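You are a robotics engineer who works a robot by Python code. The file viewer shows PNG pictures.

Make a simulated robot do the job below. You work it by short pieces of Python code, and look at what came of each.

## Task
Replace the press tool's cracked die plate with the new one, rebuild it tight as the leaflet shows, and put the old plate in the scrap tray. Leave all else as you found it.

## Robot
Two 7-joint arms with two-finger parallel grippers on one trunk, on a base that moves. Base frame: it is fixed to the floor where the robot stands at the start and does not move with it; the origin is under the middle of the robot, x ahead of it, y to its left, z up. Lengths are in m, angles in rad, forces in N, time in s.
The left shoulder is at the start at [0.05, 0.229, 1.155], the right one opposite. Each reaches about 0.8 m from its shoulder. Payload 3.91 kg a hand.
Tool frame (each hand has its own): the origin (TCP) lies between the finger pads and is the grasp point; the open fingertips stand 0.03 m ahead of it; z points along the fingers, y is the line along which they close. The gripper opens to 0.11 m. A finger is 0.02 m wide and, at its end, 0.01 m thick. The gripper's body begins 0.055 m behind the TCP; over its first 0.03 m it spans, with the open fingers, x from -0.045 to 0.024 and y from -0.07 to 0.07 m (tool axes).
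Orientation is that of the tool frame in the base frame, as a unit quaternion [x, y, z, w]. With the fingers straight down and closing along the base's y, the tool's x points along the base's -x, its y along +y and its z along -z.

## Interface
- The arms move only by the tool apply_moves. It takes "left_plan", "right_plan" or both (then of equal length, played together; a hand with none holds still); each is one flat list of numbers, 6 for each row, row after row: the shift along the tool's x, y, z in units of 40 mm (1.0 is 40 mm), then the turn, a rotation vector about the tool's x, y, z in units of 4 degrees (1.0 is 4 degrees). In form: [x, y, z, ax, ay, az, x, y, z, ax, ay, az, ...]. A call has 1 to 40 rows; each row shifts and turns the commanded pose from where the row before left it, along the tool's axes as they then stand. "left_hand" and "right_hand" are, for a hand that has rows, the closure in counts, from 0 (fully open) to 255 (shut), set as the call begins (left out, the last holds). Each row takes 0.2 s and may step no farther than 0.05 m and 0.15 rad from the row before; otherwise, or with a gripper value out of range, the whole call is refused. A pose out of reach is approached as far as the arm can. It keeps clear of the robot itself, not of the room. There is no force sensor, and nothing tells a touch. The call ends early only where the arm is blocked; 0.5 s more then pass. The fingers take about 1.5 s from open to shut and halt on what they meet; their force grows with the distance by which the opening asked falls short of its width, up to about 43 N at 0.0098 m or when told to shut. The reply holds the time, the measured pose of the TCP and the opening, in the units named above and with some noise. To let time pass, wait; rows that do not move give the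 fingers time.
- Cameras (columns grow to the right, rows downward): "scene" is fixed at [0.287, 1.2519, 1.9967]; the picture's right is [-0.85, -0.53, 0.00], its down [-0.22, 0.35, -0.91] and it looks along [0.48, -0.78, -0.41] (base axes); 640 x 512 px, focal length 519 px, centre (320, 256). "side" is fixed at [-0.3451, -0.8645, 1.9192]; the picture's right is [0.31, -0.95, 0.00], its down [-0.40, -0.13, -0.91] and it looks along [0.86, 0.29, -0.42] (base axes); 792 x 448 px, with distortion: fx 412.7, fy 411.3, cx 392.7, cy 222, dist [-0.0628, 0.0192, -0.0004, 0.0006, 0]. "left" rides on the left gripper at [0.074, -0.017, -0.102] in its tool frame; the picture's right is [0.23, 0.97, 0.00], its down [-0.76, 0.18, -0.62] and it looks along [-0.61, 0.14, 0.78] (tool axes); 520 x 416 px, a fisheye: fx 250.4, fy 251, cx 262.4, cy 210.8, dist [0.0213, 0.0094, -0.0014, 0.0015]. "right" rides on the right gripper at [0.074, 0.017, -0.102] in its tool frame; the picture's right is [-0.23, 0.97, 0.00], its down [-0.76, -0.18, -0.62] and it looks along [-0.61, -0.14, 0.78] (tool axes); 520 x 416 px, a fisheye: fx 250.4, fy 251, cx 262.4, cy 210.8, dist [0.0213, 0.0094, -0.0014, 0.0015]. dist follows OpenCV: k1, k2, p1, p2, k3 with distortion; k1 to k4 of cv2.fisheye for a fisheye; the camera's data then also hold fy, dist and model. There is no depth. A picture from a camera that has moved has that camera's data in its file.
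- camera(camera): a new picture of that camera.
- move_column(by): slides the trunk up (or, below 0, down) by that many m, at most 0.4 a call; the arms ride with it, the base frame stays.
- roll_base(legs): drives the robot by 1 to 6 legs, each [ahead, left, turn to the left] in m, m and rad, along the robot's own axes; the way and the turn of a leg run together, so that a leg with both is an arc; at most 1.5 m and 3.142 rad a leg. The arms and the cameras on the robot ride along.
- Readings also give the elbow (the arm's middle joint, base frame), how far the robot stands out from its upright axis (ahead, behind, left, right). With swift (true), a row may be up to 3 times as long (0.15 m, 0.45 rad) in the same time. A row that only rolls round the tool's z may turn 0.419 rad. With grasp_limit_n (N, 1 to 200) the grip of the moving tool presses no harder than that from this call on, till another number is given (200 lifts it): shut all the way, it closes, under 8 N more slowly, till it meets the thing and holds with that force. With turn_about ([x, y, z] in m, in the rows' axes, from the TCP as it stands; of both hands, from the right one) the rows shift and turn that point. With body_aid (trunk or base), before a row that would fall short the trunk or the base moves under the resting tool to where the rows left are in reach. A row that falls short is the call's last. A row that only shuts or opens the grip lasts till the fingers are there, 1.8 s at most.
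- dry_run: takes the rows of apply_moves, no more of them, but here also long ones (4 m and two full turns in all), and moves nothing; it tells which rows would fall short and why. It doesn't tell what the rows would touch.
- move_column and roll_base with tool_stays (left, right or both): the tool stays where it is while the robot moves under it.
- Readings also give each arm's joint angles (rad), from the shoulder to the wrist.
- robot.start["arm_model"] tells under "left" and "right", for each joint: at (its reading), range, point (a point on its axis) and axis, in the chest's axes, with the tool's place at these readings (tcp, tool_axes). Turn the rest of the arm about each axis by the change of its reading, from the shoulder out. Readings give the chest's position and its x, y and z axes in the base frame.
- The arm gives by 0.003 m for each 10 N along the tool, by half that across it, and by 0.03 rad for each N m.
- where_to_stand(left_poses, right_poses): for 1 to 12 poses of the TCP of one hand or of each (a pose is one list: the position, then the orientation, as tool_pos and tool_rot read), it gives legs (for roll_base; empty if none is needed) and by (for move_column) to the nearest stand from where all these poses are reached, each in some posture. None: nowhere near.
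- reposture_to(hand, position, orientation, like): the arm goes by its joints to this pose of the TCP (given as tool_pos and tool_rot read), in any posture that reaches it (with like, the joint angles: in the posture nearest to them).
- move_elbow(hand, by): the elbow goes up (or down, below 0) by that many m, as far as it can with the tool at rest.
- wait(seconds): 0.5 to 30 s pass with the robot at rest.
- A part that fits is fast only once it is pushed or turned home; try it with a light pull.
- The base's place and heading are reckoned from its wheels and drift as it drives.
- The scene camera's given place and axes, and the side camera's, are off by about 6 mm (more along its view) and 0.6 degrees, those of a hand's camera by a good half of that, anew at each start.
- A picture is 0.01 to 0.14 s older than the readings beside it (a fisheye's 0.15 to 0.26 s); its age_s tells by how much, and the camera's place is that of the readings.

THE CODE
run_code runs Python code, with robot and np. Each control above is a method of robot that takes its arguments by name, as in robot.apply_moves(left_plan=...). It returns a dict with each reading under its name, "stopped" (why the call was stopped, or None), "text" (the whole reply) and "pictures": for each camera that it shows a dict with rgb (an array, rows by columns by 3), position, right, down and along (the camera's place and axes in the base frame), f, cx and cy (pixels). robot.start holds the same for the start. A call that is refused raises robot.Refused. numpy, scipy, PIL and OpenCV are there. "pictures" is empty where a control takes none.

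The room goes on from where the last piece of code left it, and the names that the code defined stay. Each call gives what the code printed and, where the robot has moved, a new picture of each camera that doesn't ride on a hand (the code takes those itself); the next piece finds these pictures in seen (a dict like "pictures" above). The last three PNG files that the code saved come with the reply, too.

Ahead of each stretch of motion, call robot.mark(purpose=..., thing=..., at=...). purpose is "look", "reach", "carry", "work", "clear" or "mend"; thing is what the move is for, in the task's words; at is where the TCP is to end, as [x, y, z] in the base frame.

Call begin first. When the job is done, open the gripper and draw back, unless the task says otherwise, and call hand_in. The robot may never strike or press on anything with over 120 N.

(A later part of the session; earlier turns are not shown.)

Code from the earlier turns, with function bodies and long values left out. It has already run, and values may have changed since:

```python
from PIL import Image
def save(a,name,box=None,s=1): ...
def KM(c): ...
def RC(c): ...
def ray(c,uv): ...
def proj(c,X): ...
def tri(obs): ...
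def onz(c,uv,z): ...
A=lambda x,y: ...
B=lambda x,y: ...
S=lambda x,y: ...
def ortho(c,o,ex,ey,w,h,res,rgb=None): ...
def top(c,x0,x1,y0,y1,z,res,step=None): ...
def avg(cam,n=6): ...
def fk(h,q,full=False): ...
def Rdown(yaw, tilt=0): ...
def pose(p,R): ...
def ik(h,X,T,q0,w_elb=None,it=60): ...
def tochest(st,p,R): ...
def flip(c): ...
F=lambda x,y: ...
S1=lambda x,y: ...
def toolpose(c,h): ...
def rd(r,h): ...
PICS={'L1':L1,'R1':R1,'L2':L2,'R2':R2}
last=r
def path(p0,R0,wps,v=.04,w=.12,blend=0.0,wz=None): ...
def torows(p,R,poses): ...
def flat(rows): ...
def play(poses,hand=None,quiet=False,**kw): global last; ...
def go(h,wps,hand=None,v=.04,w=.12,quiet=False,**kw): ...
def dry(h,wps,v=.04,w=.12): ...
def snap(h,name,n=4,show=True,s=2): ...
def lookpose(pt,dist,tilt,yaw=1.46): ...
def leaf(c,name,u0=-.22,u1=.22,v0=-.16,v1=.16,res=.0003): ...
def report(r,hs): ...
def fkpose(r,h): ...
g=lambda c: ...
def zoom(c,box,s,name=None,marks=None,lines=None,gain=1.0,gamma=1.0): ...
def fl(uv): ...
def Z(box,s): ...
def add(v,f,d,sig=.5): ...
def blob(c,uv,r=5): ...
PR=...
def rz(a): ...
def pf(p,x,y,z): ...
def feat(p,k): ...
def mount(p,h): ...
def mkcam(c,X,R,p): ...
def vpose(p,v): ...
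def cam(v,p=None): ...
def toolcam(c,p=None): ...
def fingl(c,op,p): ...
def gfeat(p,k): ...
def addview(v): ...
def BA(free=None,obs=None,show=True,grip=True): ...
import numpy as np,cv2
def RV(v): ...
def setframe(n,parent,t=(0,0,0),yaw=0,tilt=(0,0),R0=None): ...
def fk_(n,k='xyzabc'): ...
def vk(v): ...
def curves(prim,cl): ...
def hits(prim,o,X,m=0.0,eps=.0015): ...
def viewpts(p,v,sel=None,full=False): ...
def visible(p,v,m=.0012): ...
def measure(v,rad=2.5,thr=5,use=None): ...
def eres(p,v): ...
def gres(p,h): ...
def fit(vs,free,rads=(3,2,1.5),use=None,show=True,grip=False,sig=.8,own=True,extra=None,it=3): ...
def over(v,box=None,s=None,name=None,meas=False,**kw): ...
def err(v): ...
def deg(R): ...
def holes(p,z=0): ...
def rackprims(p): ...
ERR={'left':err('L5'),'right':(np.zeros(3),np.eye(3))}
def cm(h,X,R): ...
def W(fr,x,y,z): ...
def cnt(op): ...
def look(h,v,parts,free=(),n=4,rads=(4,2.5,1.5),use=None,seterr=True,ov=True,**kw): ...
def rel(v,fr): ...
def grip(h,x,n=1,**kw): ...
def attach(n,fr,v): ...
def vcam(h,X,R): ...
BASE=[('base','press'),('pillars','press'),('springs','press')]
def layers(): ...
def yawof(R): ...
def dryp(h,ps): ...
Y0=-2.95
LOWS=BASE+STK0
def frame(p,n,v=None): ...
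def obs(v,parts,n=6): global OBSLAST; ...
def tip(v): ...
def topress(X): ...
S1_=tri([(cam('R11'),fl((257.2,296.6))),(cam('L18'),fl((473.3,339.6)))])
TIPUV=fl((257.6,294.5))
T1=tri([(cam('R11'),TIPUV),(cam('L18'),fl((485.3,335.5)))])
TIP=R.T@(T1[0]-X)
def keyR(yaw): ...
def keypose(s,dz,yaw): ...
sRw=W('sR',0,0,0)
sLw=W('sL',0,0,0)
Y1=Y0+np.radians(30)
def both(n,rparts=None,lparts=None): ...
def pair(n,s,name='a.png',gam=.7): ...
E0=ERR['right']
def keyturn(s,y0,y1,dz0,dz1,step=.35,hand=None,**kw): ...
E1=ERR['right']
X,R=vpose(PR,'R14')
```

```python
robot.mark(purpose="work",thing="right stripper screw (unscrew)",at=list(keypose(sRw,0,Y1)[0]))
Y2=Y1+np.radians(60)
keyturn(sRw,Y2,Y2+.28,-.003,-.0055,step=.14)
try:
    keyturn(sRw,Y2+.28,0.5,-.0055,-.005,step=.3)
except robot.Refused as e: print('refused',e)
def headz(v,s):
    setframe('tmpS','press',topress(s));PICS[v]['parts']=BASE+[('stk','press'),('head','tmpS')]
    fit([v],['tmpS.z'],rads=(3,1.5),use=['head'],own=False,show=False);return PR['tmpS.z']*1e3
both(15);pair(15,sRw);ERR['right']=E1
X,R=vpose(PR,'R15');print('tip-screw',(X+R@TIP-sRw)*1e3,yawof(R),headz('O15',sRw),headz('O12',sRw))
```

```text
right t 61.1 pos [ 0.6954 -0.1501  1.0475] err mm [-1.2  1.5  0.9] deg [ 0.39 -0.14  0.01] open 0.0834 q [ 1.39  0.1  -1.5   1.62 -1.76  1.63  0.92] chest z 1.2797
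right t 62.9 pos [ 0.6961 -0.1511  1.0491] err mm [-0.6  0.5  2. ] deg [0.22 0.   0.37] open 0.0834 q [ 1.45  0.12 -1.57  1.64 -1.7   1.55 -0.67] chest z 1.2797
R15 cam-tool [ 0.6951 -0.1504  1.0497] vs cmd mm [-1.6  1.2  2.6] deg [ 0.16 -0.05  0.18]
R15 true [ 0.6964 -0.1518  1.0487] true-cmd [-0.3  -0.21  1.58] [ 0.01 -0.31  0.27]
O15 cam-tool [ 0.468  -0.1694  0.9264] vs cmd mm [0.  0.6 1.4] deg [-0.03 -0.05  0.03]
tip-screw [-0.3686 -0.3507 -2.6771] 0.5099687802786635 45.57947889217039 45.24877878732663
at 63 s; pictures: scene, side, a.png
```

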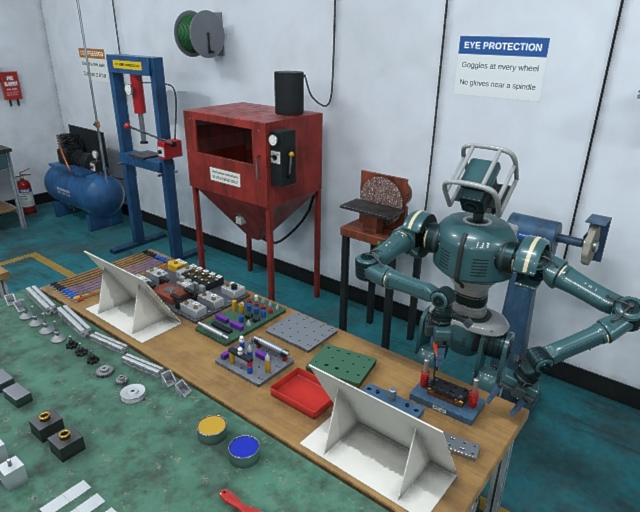

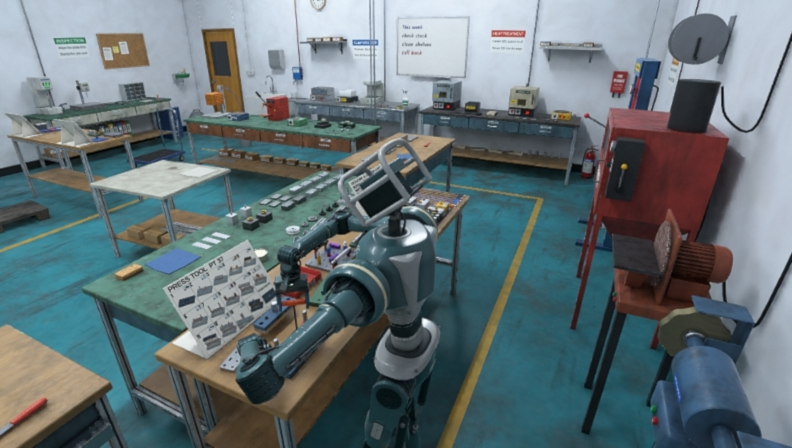

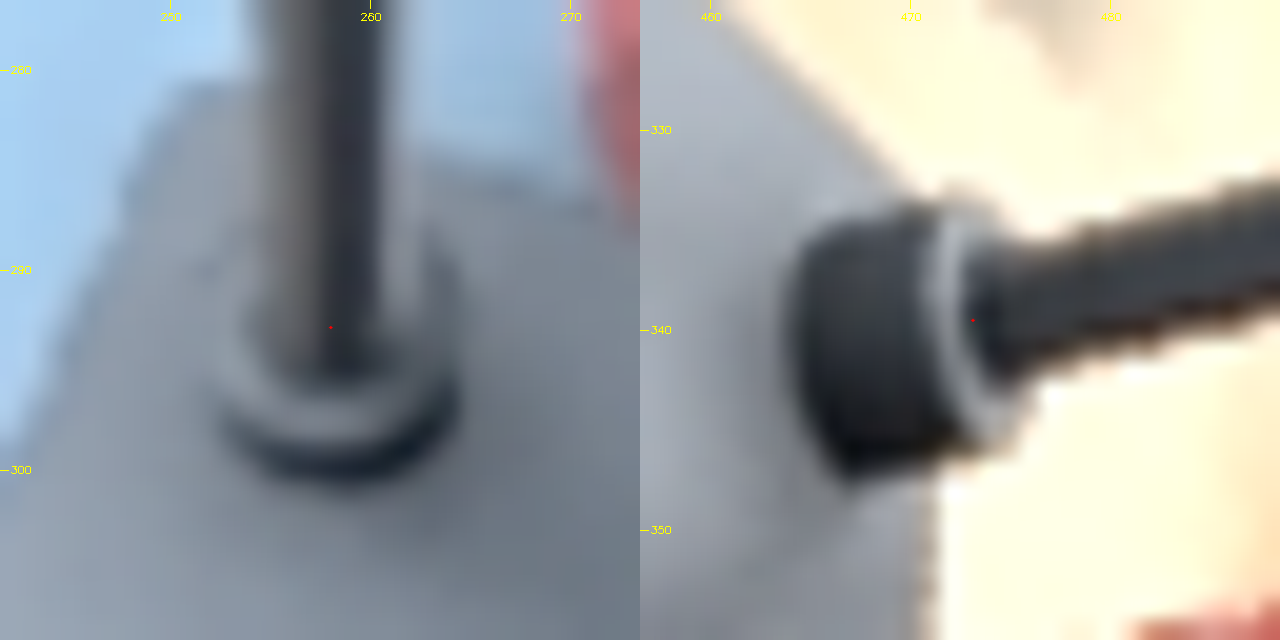

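```python
keyturn(sRw,.5,2.45,-.005,-.0042,step=.33)
both(16);ERR['right']=E1
X,R=vpose(PR,'R16');print('tip-screw',(X+R@TIP-sRw)*1e3,yawof(R),headz('O16',sRw))
rise=.001
YB=2.45-np.radians(304)
ps=[keypose(sRw,rise+.001,2.43),keypose(sRw,rise+.004,2.3)]
n=14
ps+=[keypose(sRw,rise+.004,2.3+(YB+.1-2.3)*k/n) for k in range(1,n+1)]+[keypose(sRw,rise+.002,YB)]
play({'right':ps})
both(17);pair(17,sRw+[0,0,rise])
X,R=vpose(PR,'R17');print('tip-screw',(X+R@TIP-sRw)*1e3,yawof(R),headz('O17',sRw))
```

```text
right t 64.5 pos [ 0.6965 -0.1507  1.0495] err mm [-0.2  0.8  1.6] deg [ 0.03 -0.37  0.06] open 0.0834 q [ 1.5   0.11 -1.62  1.62 -1.64  1.51 -2.62] chest z 1.2797
R16 cam-tool [ 0.6949 -0.1519  1.0497] vs cmd mm [-1.7 -0.4  1.8] deg [ 0.15 -0.41 -0.03]
R16 true [ 0.6967 -0.1512  1.0496] true-cmd [0.07 0.3  1.65] [ 0.18 -0.56 -0.69]
O16 cam-tool [ 0.4682 -0.1695  0.9265] vs cmd mm [0.2 0.5 1.5] deg [-0.02 -0.04  0.03]
tip-screw [ 0.5966  0.5438 -1.8059] 2.4432913207160625 45.955255488255645
right t 68.4 pos [ 0.6953 -0.1498  1.0539] err mm [-1.3  1.7 -1.2] deg [-0.14 -0.43  0.35] open 0.0834 q [ 1.35  0.1  -1.44  1.61 -1.78  1.69  2.65] chest z 1.2781
R17 cam-tool [ 0.6944 -0.151   1.0553] vs cmd mm [-2.2  0.5  0.2] deg [-0.14 -0.41  0.29]
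R17 true [ 0.6964 -0.1514  1.0545] true-cmd [-0.25  0.11 -0.65] [-0.26 -0.58  0.61]
O17 cam-tool [ 0.4681 -0.1692  0.9263] vs cmd mm [0.1 0.8 1.3] deg [-0.04 -0.04  0.03]
tip-screw [ 0.3063 -0.6371  3.0914] -2.839851838686243 45.97387924063718
at 68 s; pictures: scene, side, a.png
```

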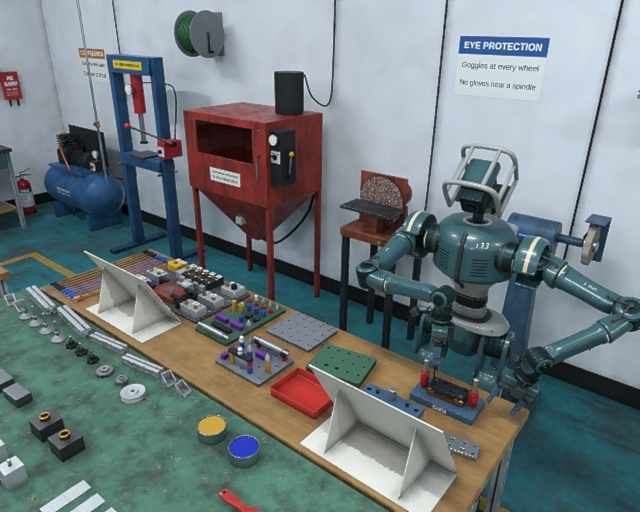

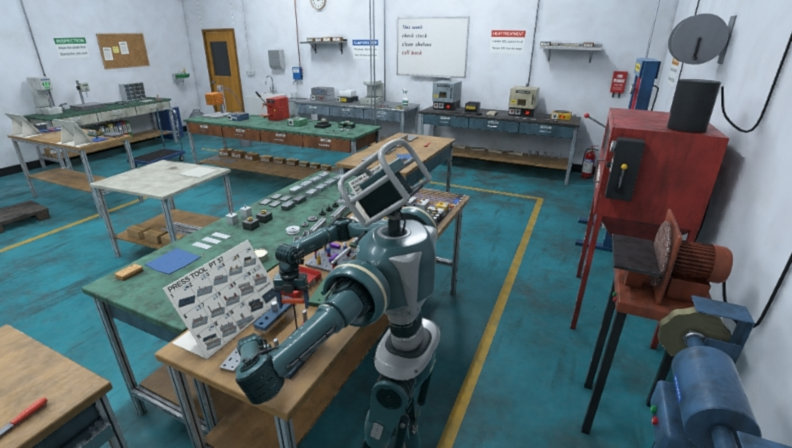

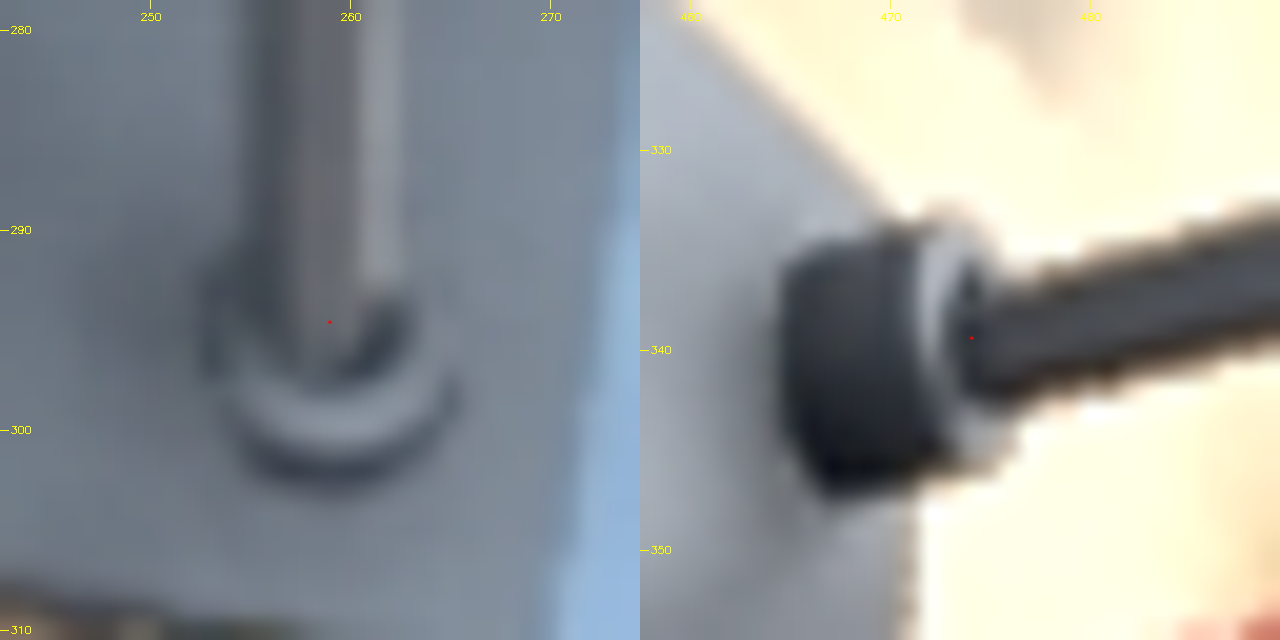

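```python
N=[17]
def tipz(v,s):
    X,R=vpose(PR,v);return (X+R@TIP-s)*1e3
def check(s,img=False):
    global E1
    N[0]+=1;n=N[0];e=ERR['right'];both(n);ERR['right']=e
    hz=headz('O%d'%n,s+[0,0,HZ[0]])-topress(s)[2]*1e3;HZ[0]=hz/1e3
    print('== tip-screw0',tipz('R%d'%n,s).round(2),'yaw %.3f'%yawof(vpose(PR,'R%d'%n)[1]),'head rise %.2f'%hz)
    if img: pair(n,s+[0,0,HZ[0]])
    return hz
HZ=[.001]
def stroke_rows(s,y0,y1,r0,r1,press=.0042,step=.35):
    sg=np.sign(y1-y0)
    ps=[keypose(s,r0-.0005,y0),keypose(s,r0-.0025,y0+sg*.05),keypose(s,r0-.0035,y0+sg*.15),keypose(s,r0-press,y0+sg*.33)]
    ya=y0+sg*.33;n=int(np.ceil(abs(y1-ya)/step))
    return ps+[keypose(s,r0-press+(r1-r0)*k/n,ya+(y1-ya)*k/n) for k in range(1,n+1)]
def back_rows(s,y1,y0,r,step=.38):
    sg=np.sign(y0-y1)
    ps=[keypose(s,r-.0005,y1+sg*.03),keypose(s,r+.003,y1+sg*.1)];ya=y1+sg*.1;yb=y0-sg*.12;n=int(np.ceil(abs(yb-ya)/step))
    return ps+[keypose(s,r+.0035,ya+(yb-ya)*k/n) for k in range(1,n+1)]+[keypose(s,r+.002,y0)]
E1=(E1[0]+[0,-.0003,0],E1[1]);ERR['right']=E1
play({'right':stroke_rows(sRw,YB,2.45,.0009,.0018)})
check(sRw,True)
```

```text
right t 72.6 pos [ 0.6956 -0.1507  1.0497] err mm [-1.1  0.5 -0. ] deg [-0.08 -0.34 -0.09] open 0.0834 q [ 1.52  0.11 -1.63  1.62 -1.62  1.5  -2.62] chest z 1.2781
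R18 cam-tool [ 0.6959 -0.1495  1.0504] vs cmd mm [-0.8  1.7  0.7] deg [-0.01 -0.44 -0.13]
R18 true [ 0.6969 -0.1503  1.0503] true-cmd [0.23 0.91 0.59] [-0.06 -0.44 -0.81]
O18 cam-tool [ 0.4682 -0.1692  0.9264] vs cmd mm [0.2 0.8 1.4] deg [-0.03 -0.04  0.03]
== tip-screw0 [ 0.49  0.91 -1.07] yaw 2.441 head rise 1.77
at 73 s; pictures: scene, side, a.png
```

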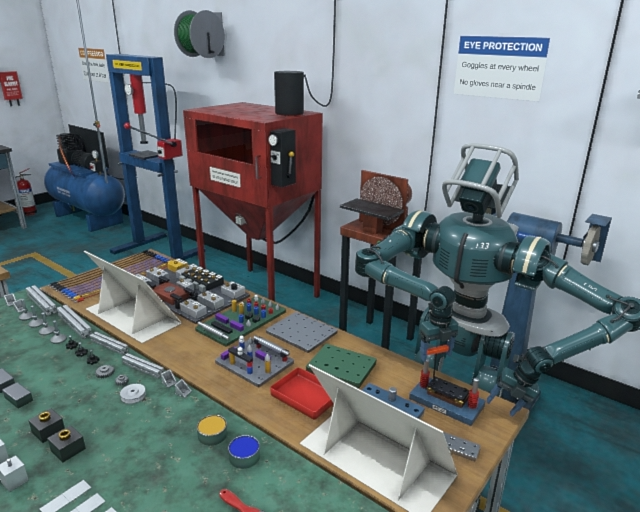

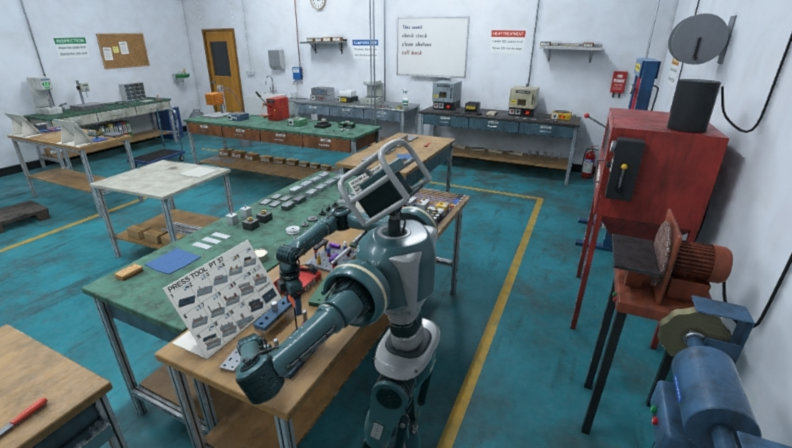

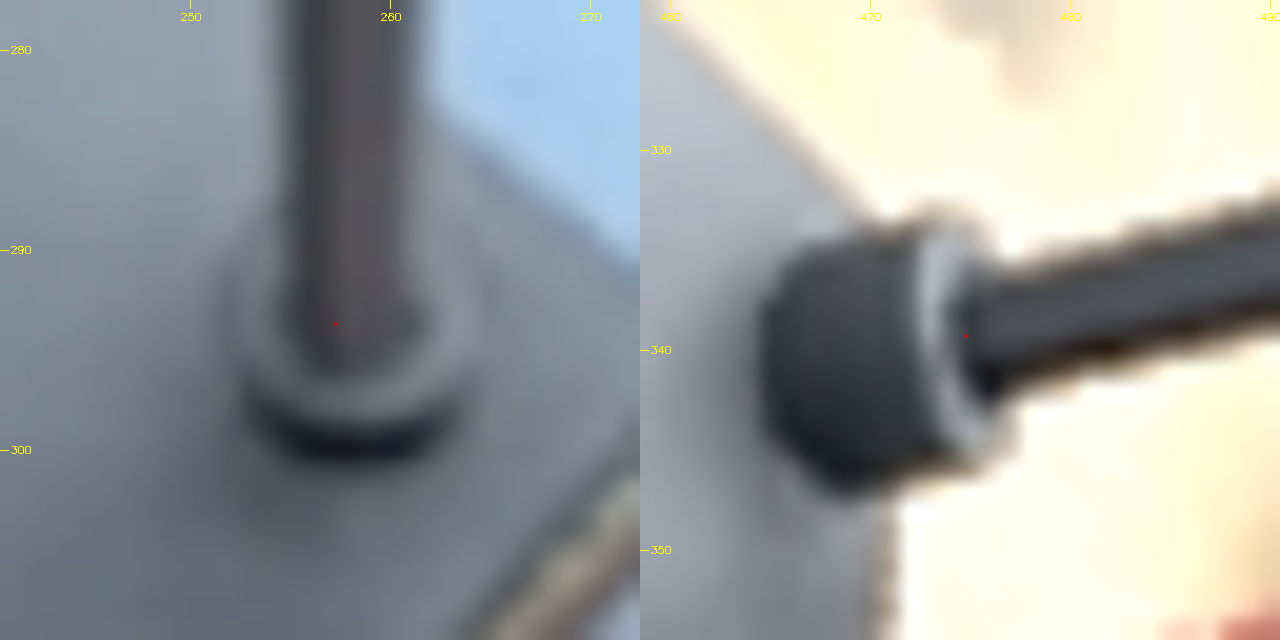

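```python
def unscrew(s,n,y0=YB,y1=2.45):
    for i in range(n):
        r0=HZ[0]-BASEZ[0]
        play({'right':back_rows(s,y1,y0,r0)+stroke_rows(s,y0,y1,r0,r0+.0008)})
        h0=HZ[0]*1e3;h=check(s,True)
        if last['stopped'] or h-h0<.5: break
BASEZ=[.00025]
unscrew(sRw,2)
```

```text
right t 80.3 pos [ 0.696  -0.1492  1.0498] err mm [-0.7  2.  -0.4] deg [-0.26 -0.51  0.17] open 0.0834 q [ 1.52  0.11 -1.64  1.61 -1.61  1.5  -2.63] chest z 1.2779
R19 cam-tool [ 0.695  -0.1501  1.0509] vs cmd mm [-1.7  1.1  0.7] deg [-0.21 -0.45  0.09]
R19 true [ 0.6962 -0.1502  1.0509] true-cmd [-0.45  1.03  0.64] [-0.28 -0.6  -0.49]
O19 cam-tool [ 0.4681 -0.1693  0.9264] vs cmd mm [0.1 0.7 1.4] deg [-0.03 -0.04  0.03]
== tip-screw0 [ 0.15  0.53 -0.5 ] yaw 2.447 head rise 2.70
right t 88.0 pos [ 0.6962 -0.1503  1.0521] err mm [-0.5  0.9  0.9] deg [-0.08 -0.34  0.06] open 0.0834 q [ 1.53  0.11 -1.64  1.62 -1.6   1.49 -2.62] chest z 1.2779
R20 cam-tool [ 0.6961 -0.1499  1.0533] vs cmd mm [-0.6  1.3  2.2] deg [-0.16 -0.29 -0.06]
R20 true [ 0.6972 -0.1503  1.053 ] true-cmd [0.56 0.95 1.8 ] [-0.33 -0.37 -0.46]
O20 cam-tool [ 0.4682 -0.1693  0.9264] vs cmd mm [0.2 0.7 1.4] deg [-0.04 -0.04  0.03]
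== tip-screw0 [0.64 0.34 1.59] yaw 2.447 head rise 4.15
at 88 s; pictures: scene, side, a.png
```

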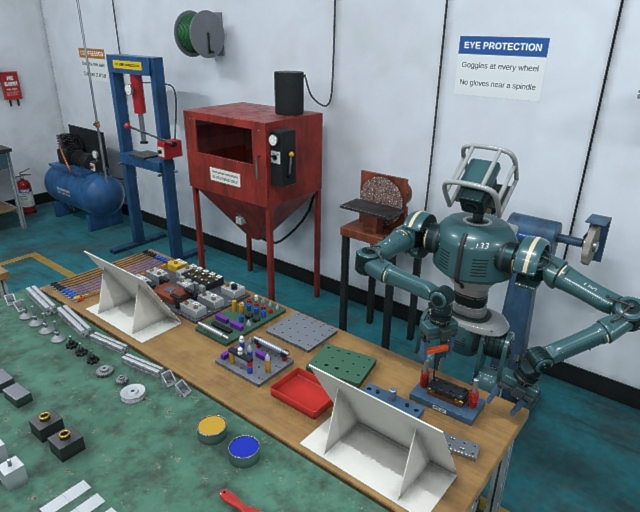

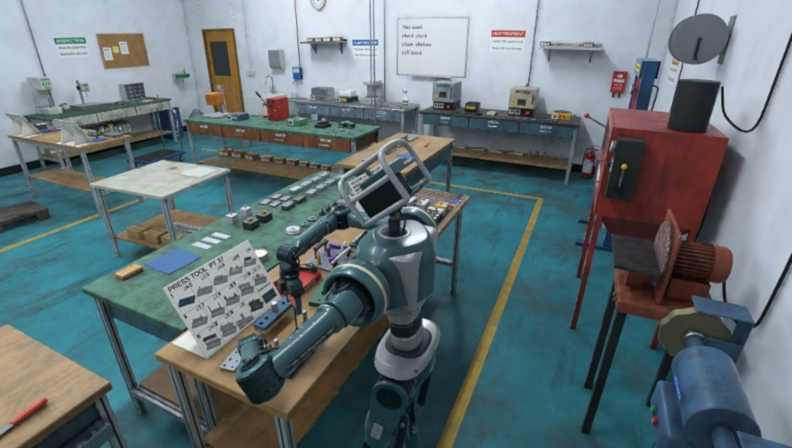

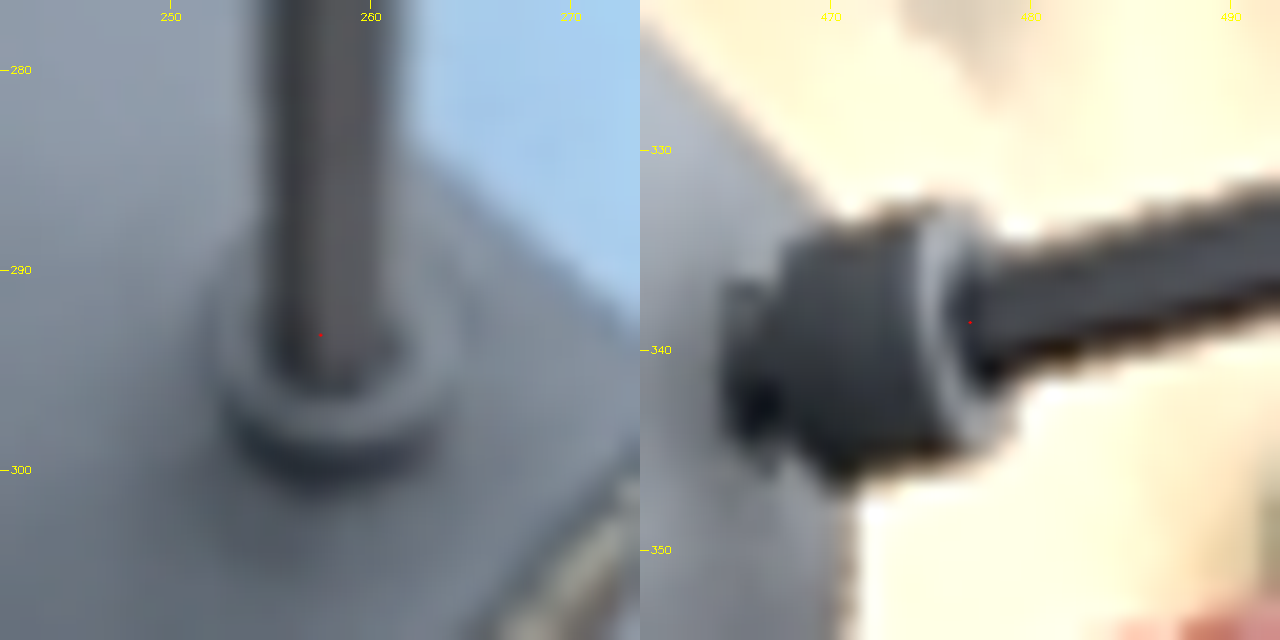

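```python
def unscrew(s,n,y0=YB,y1=2.45):
    for i in range(n):
        r0=HZ[0]-BASEZ[0]
        play({'right':back_rows(s,y1,y0,r0)+stroke_rows(s,y0,y1,r0,r0+.001)})
        h0=HZ[0]*1e3;h=check(s,True)
        if last['stopped'] or h-h0<.7: break
unscrew(sRw,3)
```

```text
right t 95.6 pos [ 0.6965 -0.1509  1.0554] err mm [-0.2  0.3  2.6] deg [-0.01 -0.48 -0.19] open 0.0834 q [ 1.54  0.11 -1.64  1.62 -1.6   1.49 -2.62] chest z 1.2779
R21 cam-tool [ 0.6953 -0.1508  1.0559] vs cmd mm [-1.4  0.4  3.1] deg [ 0.04 -0.31 -0.24]
R21 true [ 0.6971 -0.1509  1.0553] true-cmd [0.45 0.29 2.52] [-0.04 -0.44 -0.75]
O21 cam-tool [ 0.468  -0.1693  0.9263] vs cmd mm [0.  0.7 1.3] deg [-0.04 -0.05  0.03]
== tip-screw0 [0.7  0.35 3.96] yaw 2.442 head rise 5.18
right t 103.1 pos [ 0.6972 -0.151   1.0558] err mm [0.5 0.2 2. ] deg [-0.01 -0.48 -0.3 ] open 0.0834 q [ 1.54  0.11 -1.66  1.62 -1.6   1.48 -2.62] chest z 1.2817
R22 cam-tool [ 0.695  -0.151   1.0554] vs cmd mm [-1.6  0.2  1.5] deg [ 0.06 -0.5  -0.36]
R22 true [ 0.6964 -0.1507  1.0555] true-cmd [-0.23  0.5   1.62] [ 0.01 -0.58 -0.96]
O22 cam-tool [ 0.4682 -0.169   0.9263] vs cmd mm [0.2 1.  1.3] deg [-0.05 -0.04  0.02]
== tip-screw0 [0.34 0.68 4.09] yaw 2.439 head rise 5.92
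right t 110.7 pos [ 0.696  -0.1513  1.0568] err mm [-0.7 -0.1  2.2] deg [-0.08 -0.34 -0.45] open 0.0834 q [ 1.55  0.11 -1.66  1.62 -1.59  1.47 -2.62] chest z 1.282
R23 cam-tool [ 0.6948 -0.1508  1.0578] vs cmd mm [-1.9  0.4  3.2] deg [-0.06 -0.45 -0.48]
R23 true [ 0.6964 -0.1513  1.0572] true-cmd [-0.26 -0.13  2.66] [-0.12 -0.66 -0.39]
O23 cam-tool [ 0.4682 -0.1692  0.9264] vs cmd mm [0.2 0.8 1.4] deg [-0.04 -0.04  0.03]
== tip-screw0 [ 0.48 -0.25  5.87] yaw 2.448 head rise 6.35
at 111 s; pictures: scene, side, a.png
```

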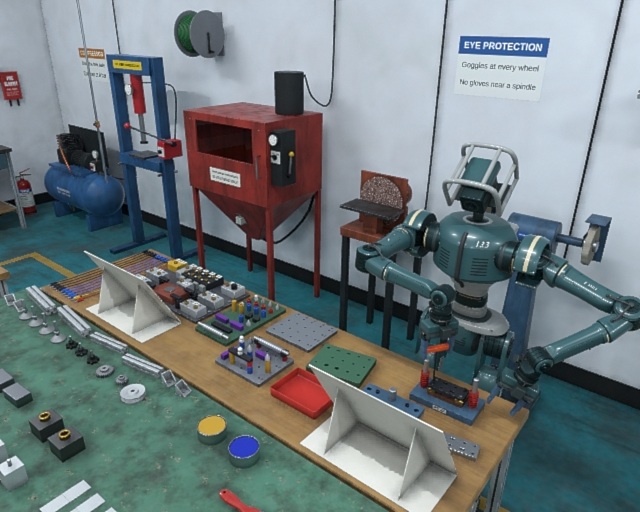

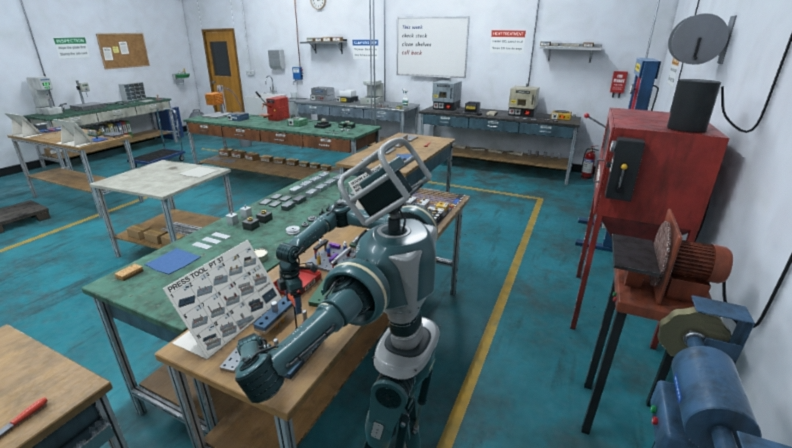

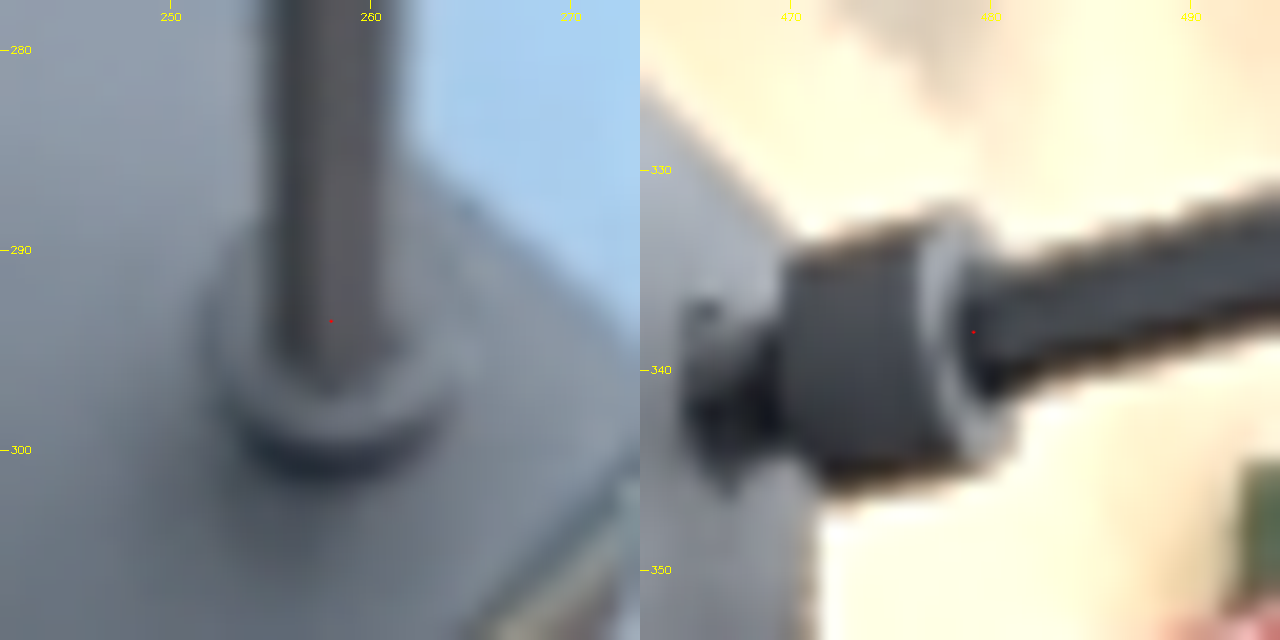

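```python
from scipy.ndimage import map_coordinates
def prof(v,s,zs,half=.004):
    c=cam(v);d=c['position']-s;d[2]=0;d/=np.linalg.norm(d);t=np.array([-d[1],d[0],0])
    g=PICS[v]['rgb'].astype(float).mean(2);out=0
    an=np.linspace(-.7,.7,9)
    for a in an:
        uv=proj(c,s+PR['hr']*(np.cos(a)*d+np.sin(a)*t)+np.outer(zs,[0,0,1]));out=out+map_coordinates(g,[uv[:,1],uv[:,0]],order=3)
    return out/len(an)
zs=np.arange(-.010,.014,.0001)
def ringz(v,s,guess):
    p=prof(v,s,zs);g=np.gradient(p);k=(np.abs(zs-guess)<.002);i=np.argmax(np.where(k,g,-9));w=np.clip(g-.5*g[i],0,None)*(np.abs(zs-zs[i])<.0015);return (w*zs).sum()/w.sum()*1e3
gs={12:0,14:0,15:.4,16:.8,18:1.8,19:2.8,20:3.9,21:5,22:6,23:6.5}
print({n:round(ringz('O%d'%n,sRw,g/1e3),2) for n,g in gs.items()})
Image.fromarray(np.vstack([np.hstack([zoom(PICS['O%d'%n],(460,328,490,350),10,gain=1.6,gamma=.8) for n in row]) for row in((14,16,18,19),(20,21,22,23))])).save('a.png')
Image.fromarray(np.vstack([np.hstack([zoom(PICS['R%d'%n],(243,280,273,310),10,gain=1.8,gamma=.8) for n in row]) for row in((14,16,18,19),(20,21,22,23))])).save('b.png')
```

```text
{12: np.float64(0.13), 14: np.float64(0.25), 15: np.float64(0.71), 16: np.float64(1.06), 18: np.float64(2.05), 19: np.float64(3.19), 20: np.float64(4.19), 21: np.float64(5.22), 22: np.float64(6.05), 23: np.float64(6.32)}
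at 111 s; pictures: a.png, b.png
```

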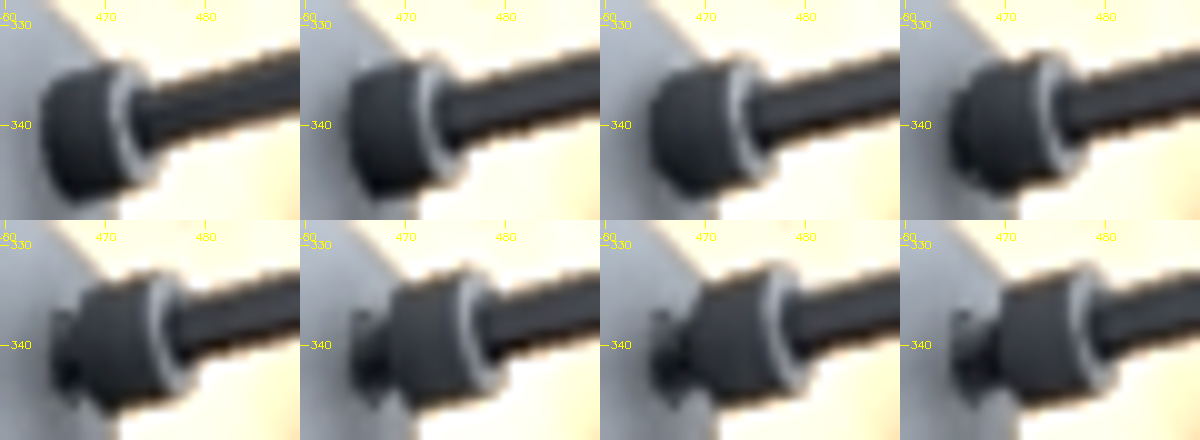

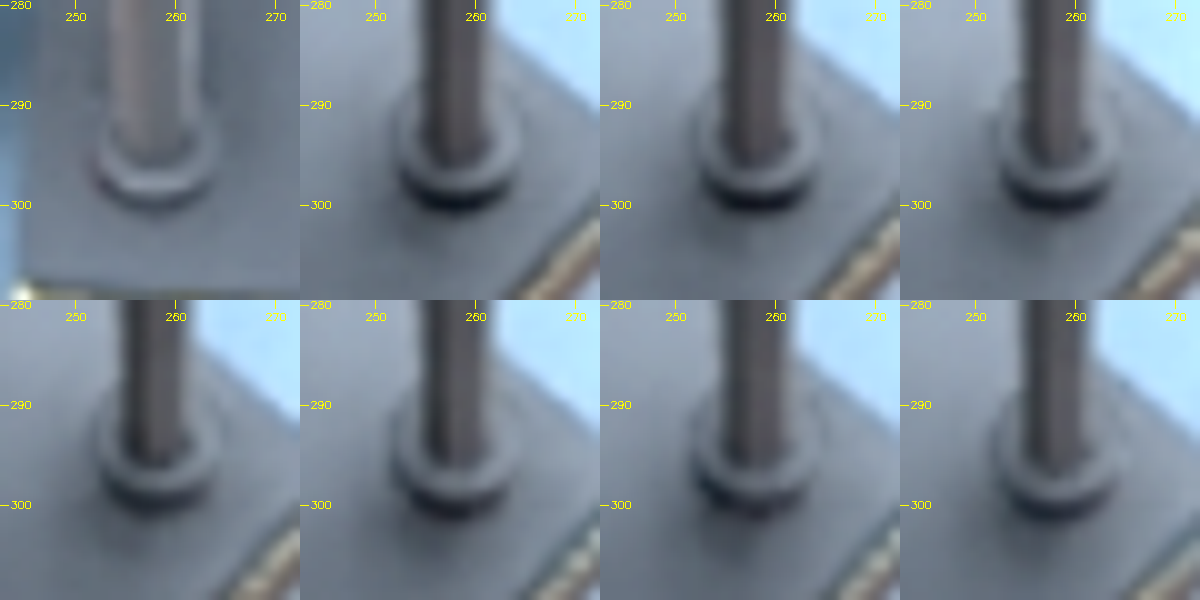

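```python
play({'right':back_rows(sRw,2.45,YB,.0062)})
check(sRw,True);print(ringz('O%d'%N[0],sRw,.0063))
```

```text
right t 114.7 pos [ 0.6973 -0.1506  1.0624] err mm [0.7 0.6 2.1] deg [ 0.17 -0.16 -0.13] open 0.0834 q [ 1.56  0.11 -1.65  1.62 -1.58  1.49  2.69] chest z 1.2809
R24 cam-tool [ 0.6974 -0.1507  1.0634] vs cmd mm [0.7 0.5 3.1] deg [ 0.15 -0.04 -0.22]
R24 true [ 0.6972 -0.1515  1.063 ] true-cmd [ 0.54 -0.27  2.67] [-0.05 -0.12  0.38]
O24 cam-tool [ 0.4682 -0.1692  0.9263] vs cmd mm [0.2 0.8 1.3] deg [-0.05 -0.05  0.02]
== tip-screw0 [ 0.05 -0.25 11.61] yaw -2.844 head rise 6.20
6.417524763257885
at 115 s; pictures: scene, side, a.png
```

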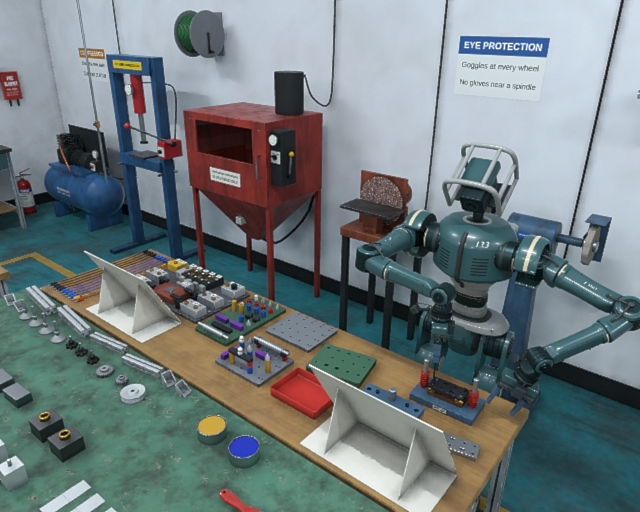

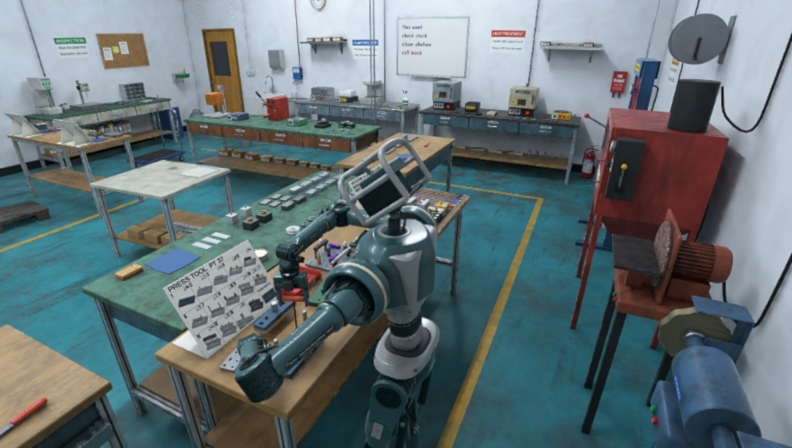

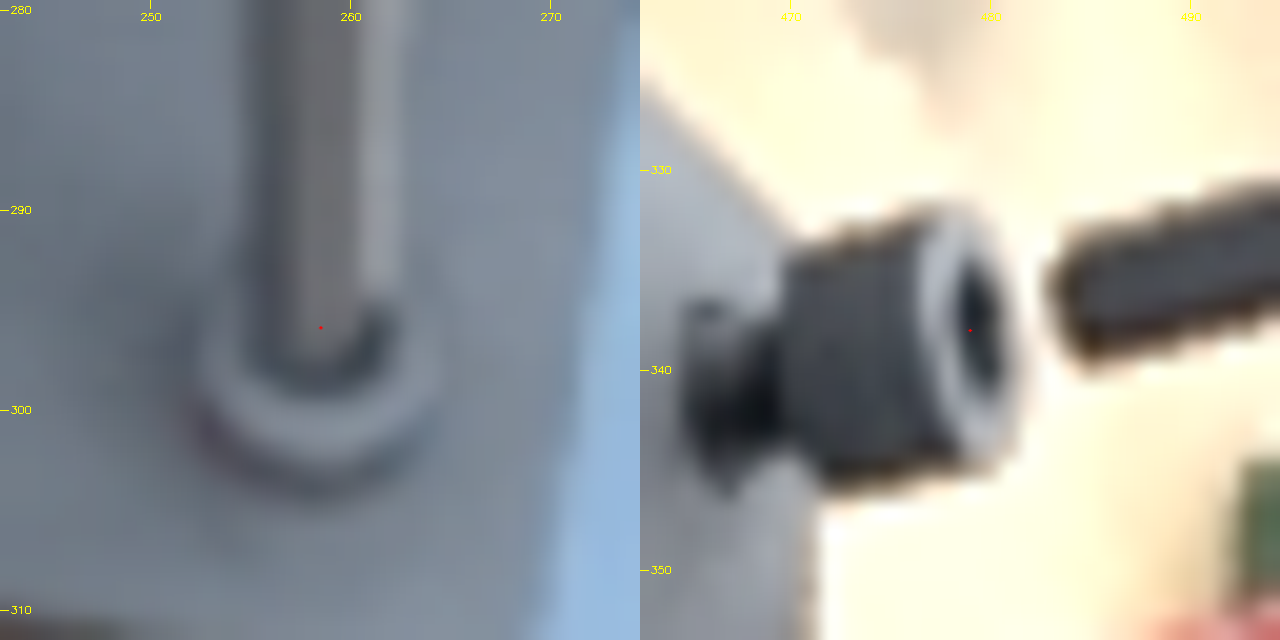

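```python
e=err('R%d'%N[0]);ERR['right']=(np.r_[(e[0][:2]+E1[0][:2])/2,e[0][2]],e[1])
play({'right':stroke_rows(sRw,YB,2.45,.0062,.0070)})
check(sRw,True);print(ringz('O%d'%N[0],sRw,.0068))
```

```text
right t 119.0 pos [ 0.6961 -0.1503  1.0531] err mm [-0.3  0.6  1.6] deg [ 0.11 -0.36 -0.38] open 0.0834 q [ 1.56  0.11 -1.66  1.62 -1.58  1.48 -2.6 ] chest z 1.2758
R25 cam-tool [ 0.6959 -0.1505  1.0551] vs cmd mm [-0.5  0.4  3.6] deg [ 0.04 -0.31 -0.48]
R25 true [ 0.6967 -0.1507  1.055 ] true-cmd [0.3  0.23 3.45] [-0.  -0.4 -0.4]
O25 cam-tool [ 0.4681 -0.1692  0.9264] vs cmd mm [0.1 0.8 1.4] deg [-0.04 -0.05  0.03]
== tip-screw0 [0.68 0.3  3.58] yaw 2.436 head rise 6.42
6.468168396389429
at 119 s; pictures: scene, side, a.png
```

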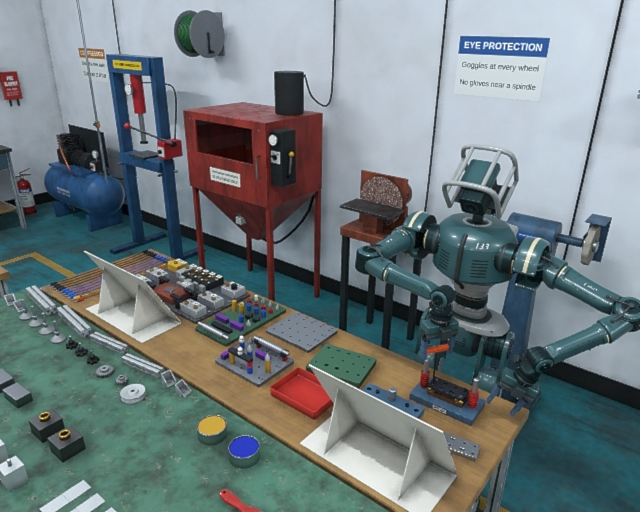

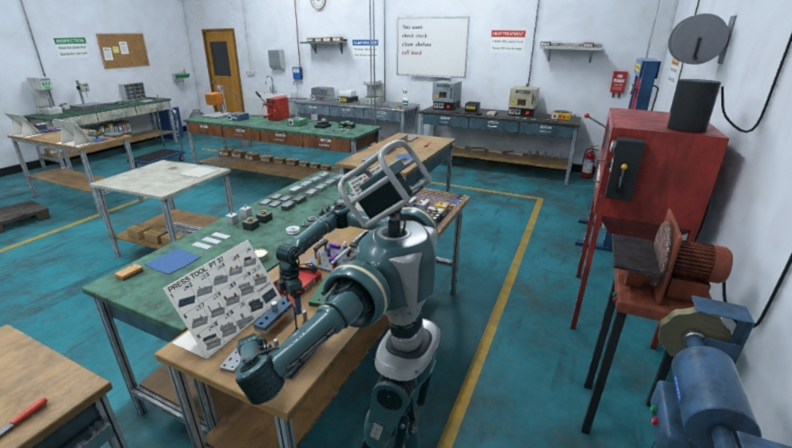

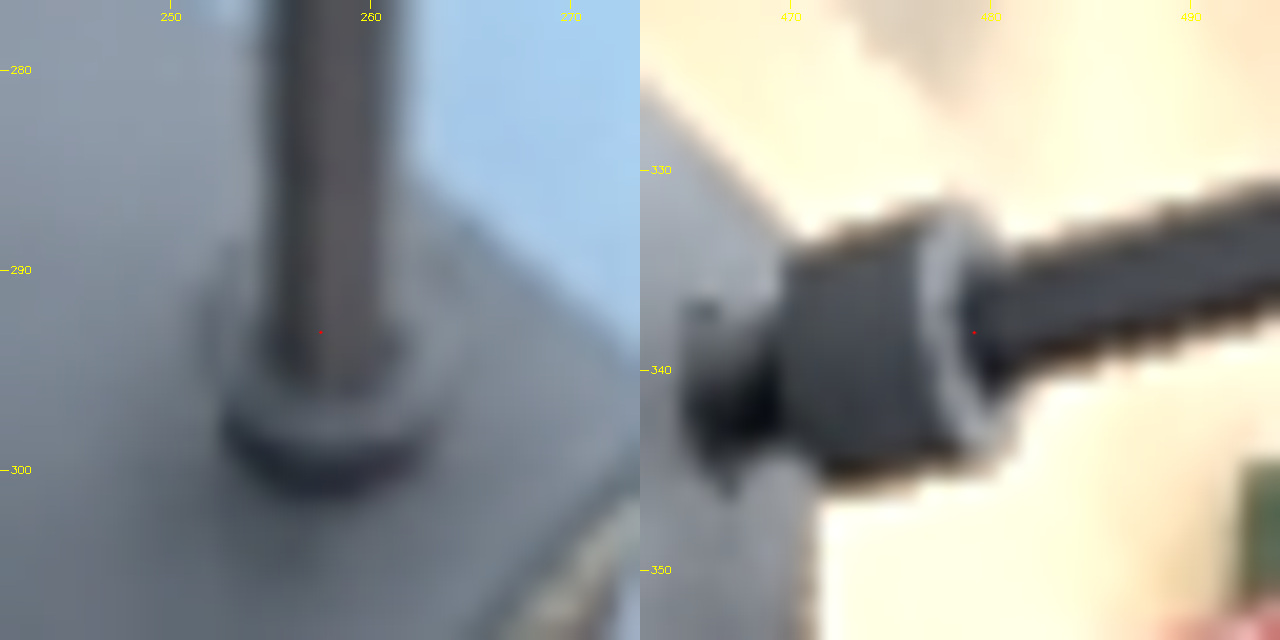

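```python
YS=-3.02
robot.mark(purpose="work",thing="left stripper screw (unscrew)",at=list(keypose(sLw,0,YS)[0]))
ps=[keypose(sRw,.007,2.42),keypose(sRw,.012,2.35)]
n=15
for k in range(1,n+1):
    u=k/n;w=u*u*(3-2*u)
    ps.append(keypose(sRw*(1-w)+sLw*w,.014*(1-u**3)+.006*u**3,2.35+(YS+.1-2.35)*u))
ps.append(keypose(sLw,.004,YS))
try:
    print(dryp('right',ps)['text'][:0]);play({'right':ps})
    HZ=[0.];check(sLw,True);print(ringz('O%d'%N[0],sLw,0))
except robot.Refused as e: print(e)
```

```text
18 every row is in reach

row 3 steps farther than a row can; nothing moved
at 119 s; pictures: scene, side
```

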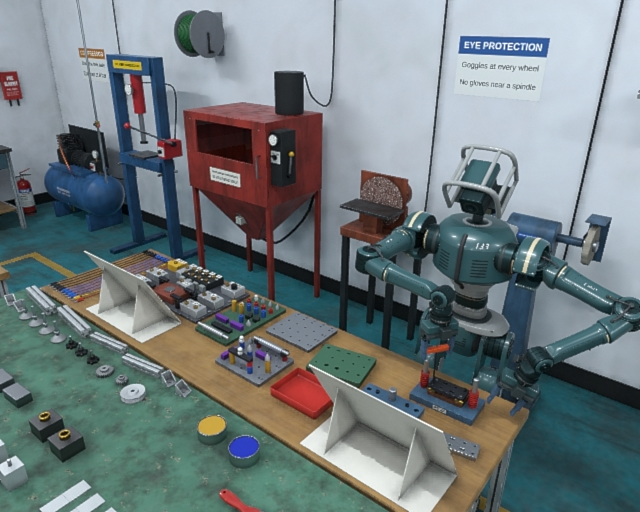

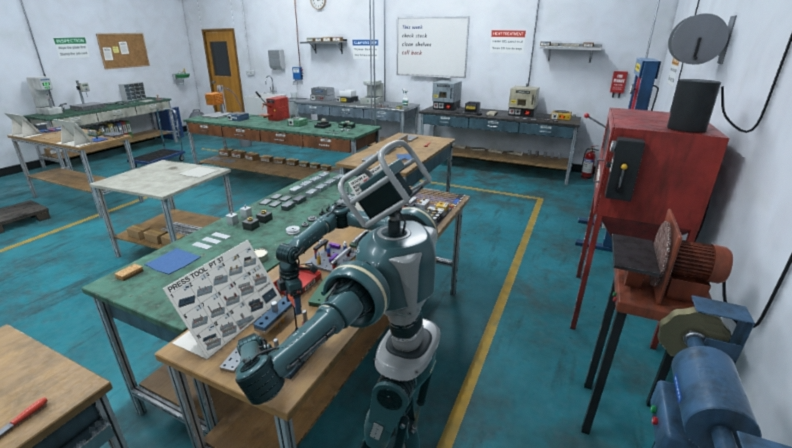

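```python
def cross_rows(s0,z0,ya,s1,z1,yb,n=7):
    sg=np.sign(yb-ya)
    ps=[keypose(s0,z0+.001,ya+sg*.03),keypose(s0,z0+.006,ya+sg*.12)];y=ya+sg*.12
    for k in range(1,n+1):
        u=k/n;w=u*u*(3-2*u);y+=sg*.14
        ps.append(keypose(s0*(1-w)+s1*w,(z0+.008)*(1-u**3)+(z1+.005)*u**3,y))
    ye=yb-sg*.12;m=int(np.ceil(abs(ye-y)/.38))
    return ps+[keypose(s1,z1+.005,y+(ye-y)*k/m) for k in range(1,m+1)]+[keypose(s1,z1+.003,yb)]
play({'right':cross_rows(sRw,.0063,2.45,sLw,0,YS)})
HZ=[0.];check(sLw,True);print(ringz('O%d'%N[0],sLw,0))
```

```text
right t 123.8 pos [ 0.5967 -0.1726  1.0542] err mm [0.1 0.5 2.5] deg [ 0.02 -0.15 -0.04] open 0.0834 q [ 1.56 -0.21 -1.68  1.37 -1.55  1.47  2.93] chest z 1.2804
R26 cam-tool [ 0.5955 -0.172   1.0556] vs cmd mm [-1.1  1.1  3.9] deg [-0.03 -0.11 -0.35]
R26 true [ 0.5967 -0.1726  1.0545] true-cmd [0.14 0.46 2.81] [-0.   -0.23  0.47]
O26 cam-tool [ 0.4681 -0.1692  0.9263] vs cmd mm [0.1 0.8 1.3] deg [-0.03 -0.05  0.03]
== tip-screw0 [0.15 0.53 3.14] yaw -3.018 head rise 0.12
0.12346320035273332
at 124 s; pictures: scene, side, a.png
```

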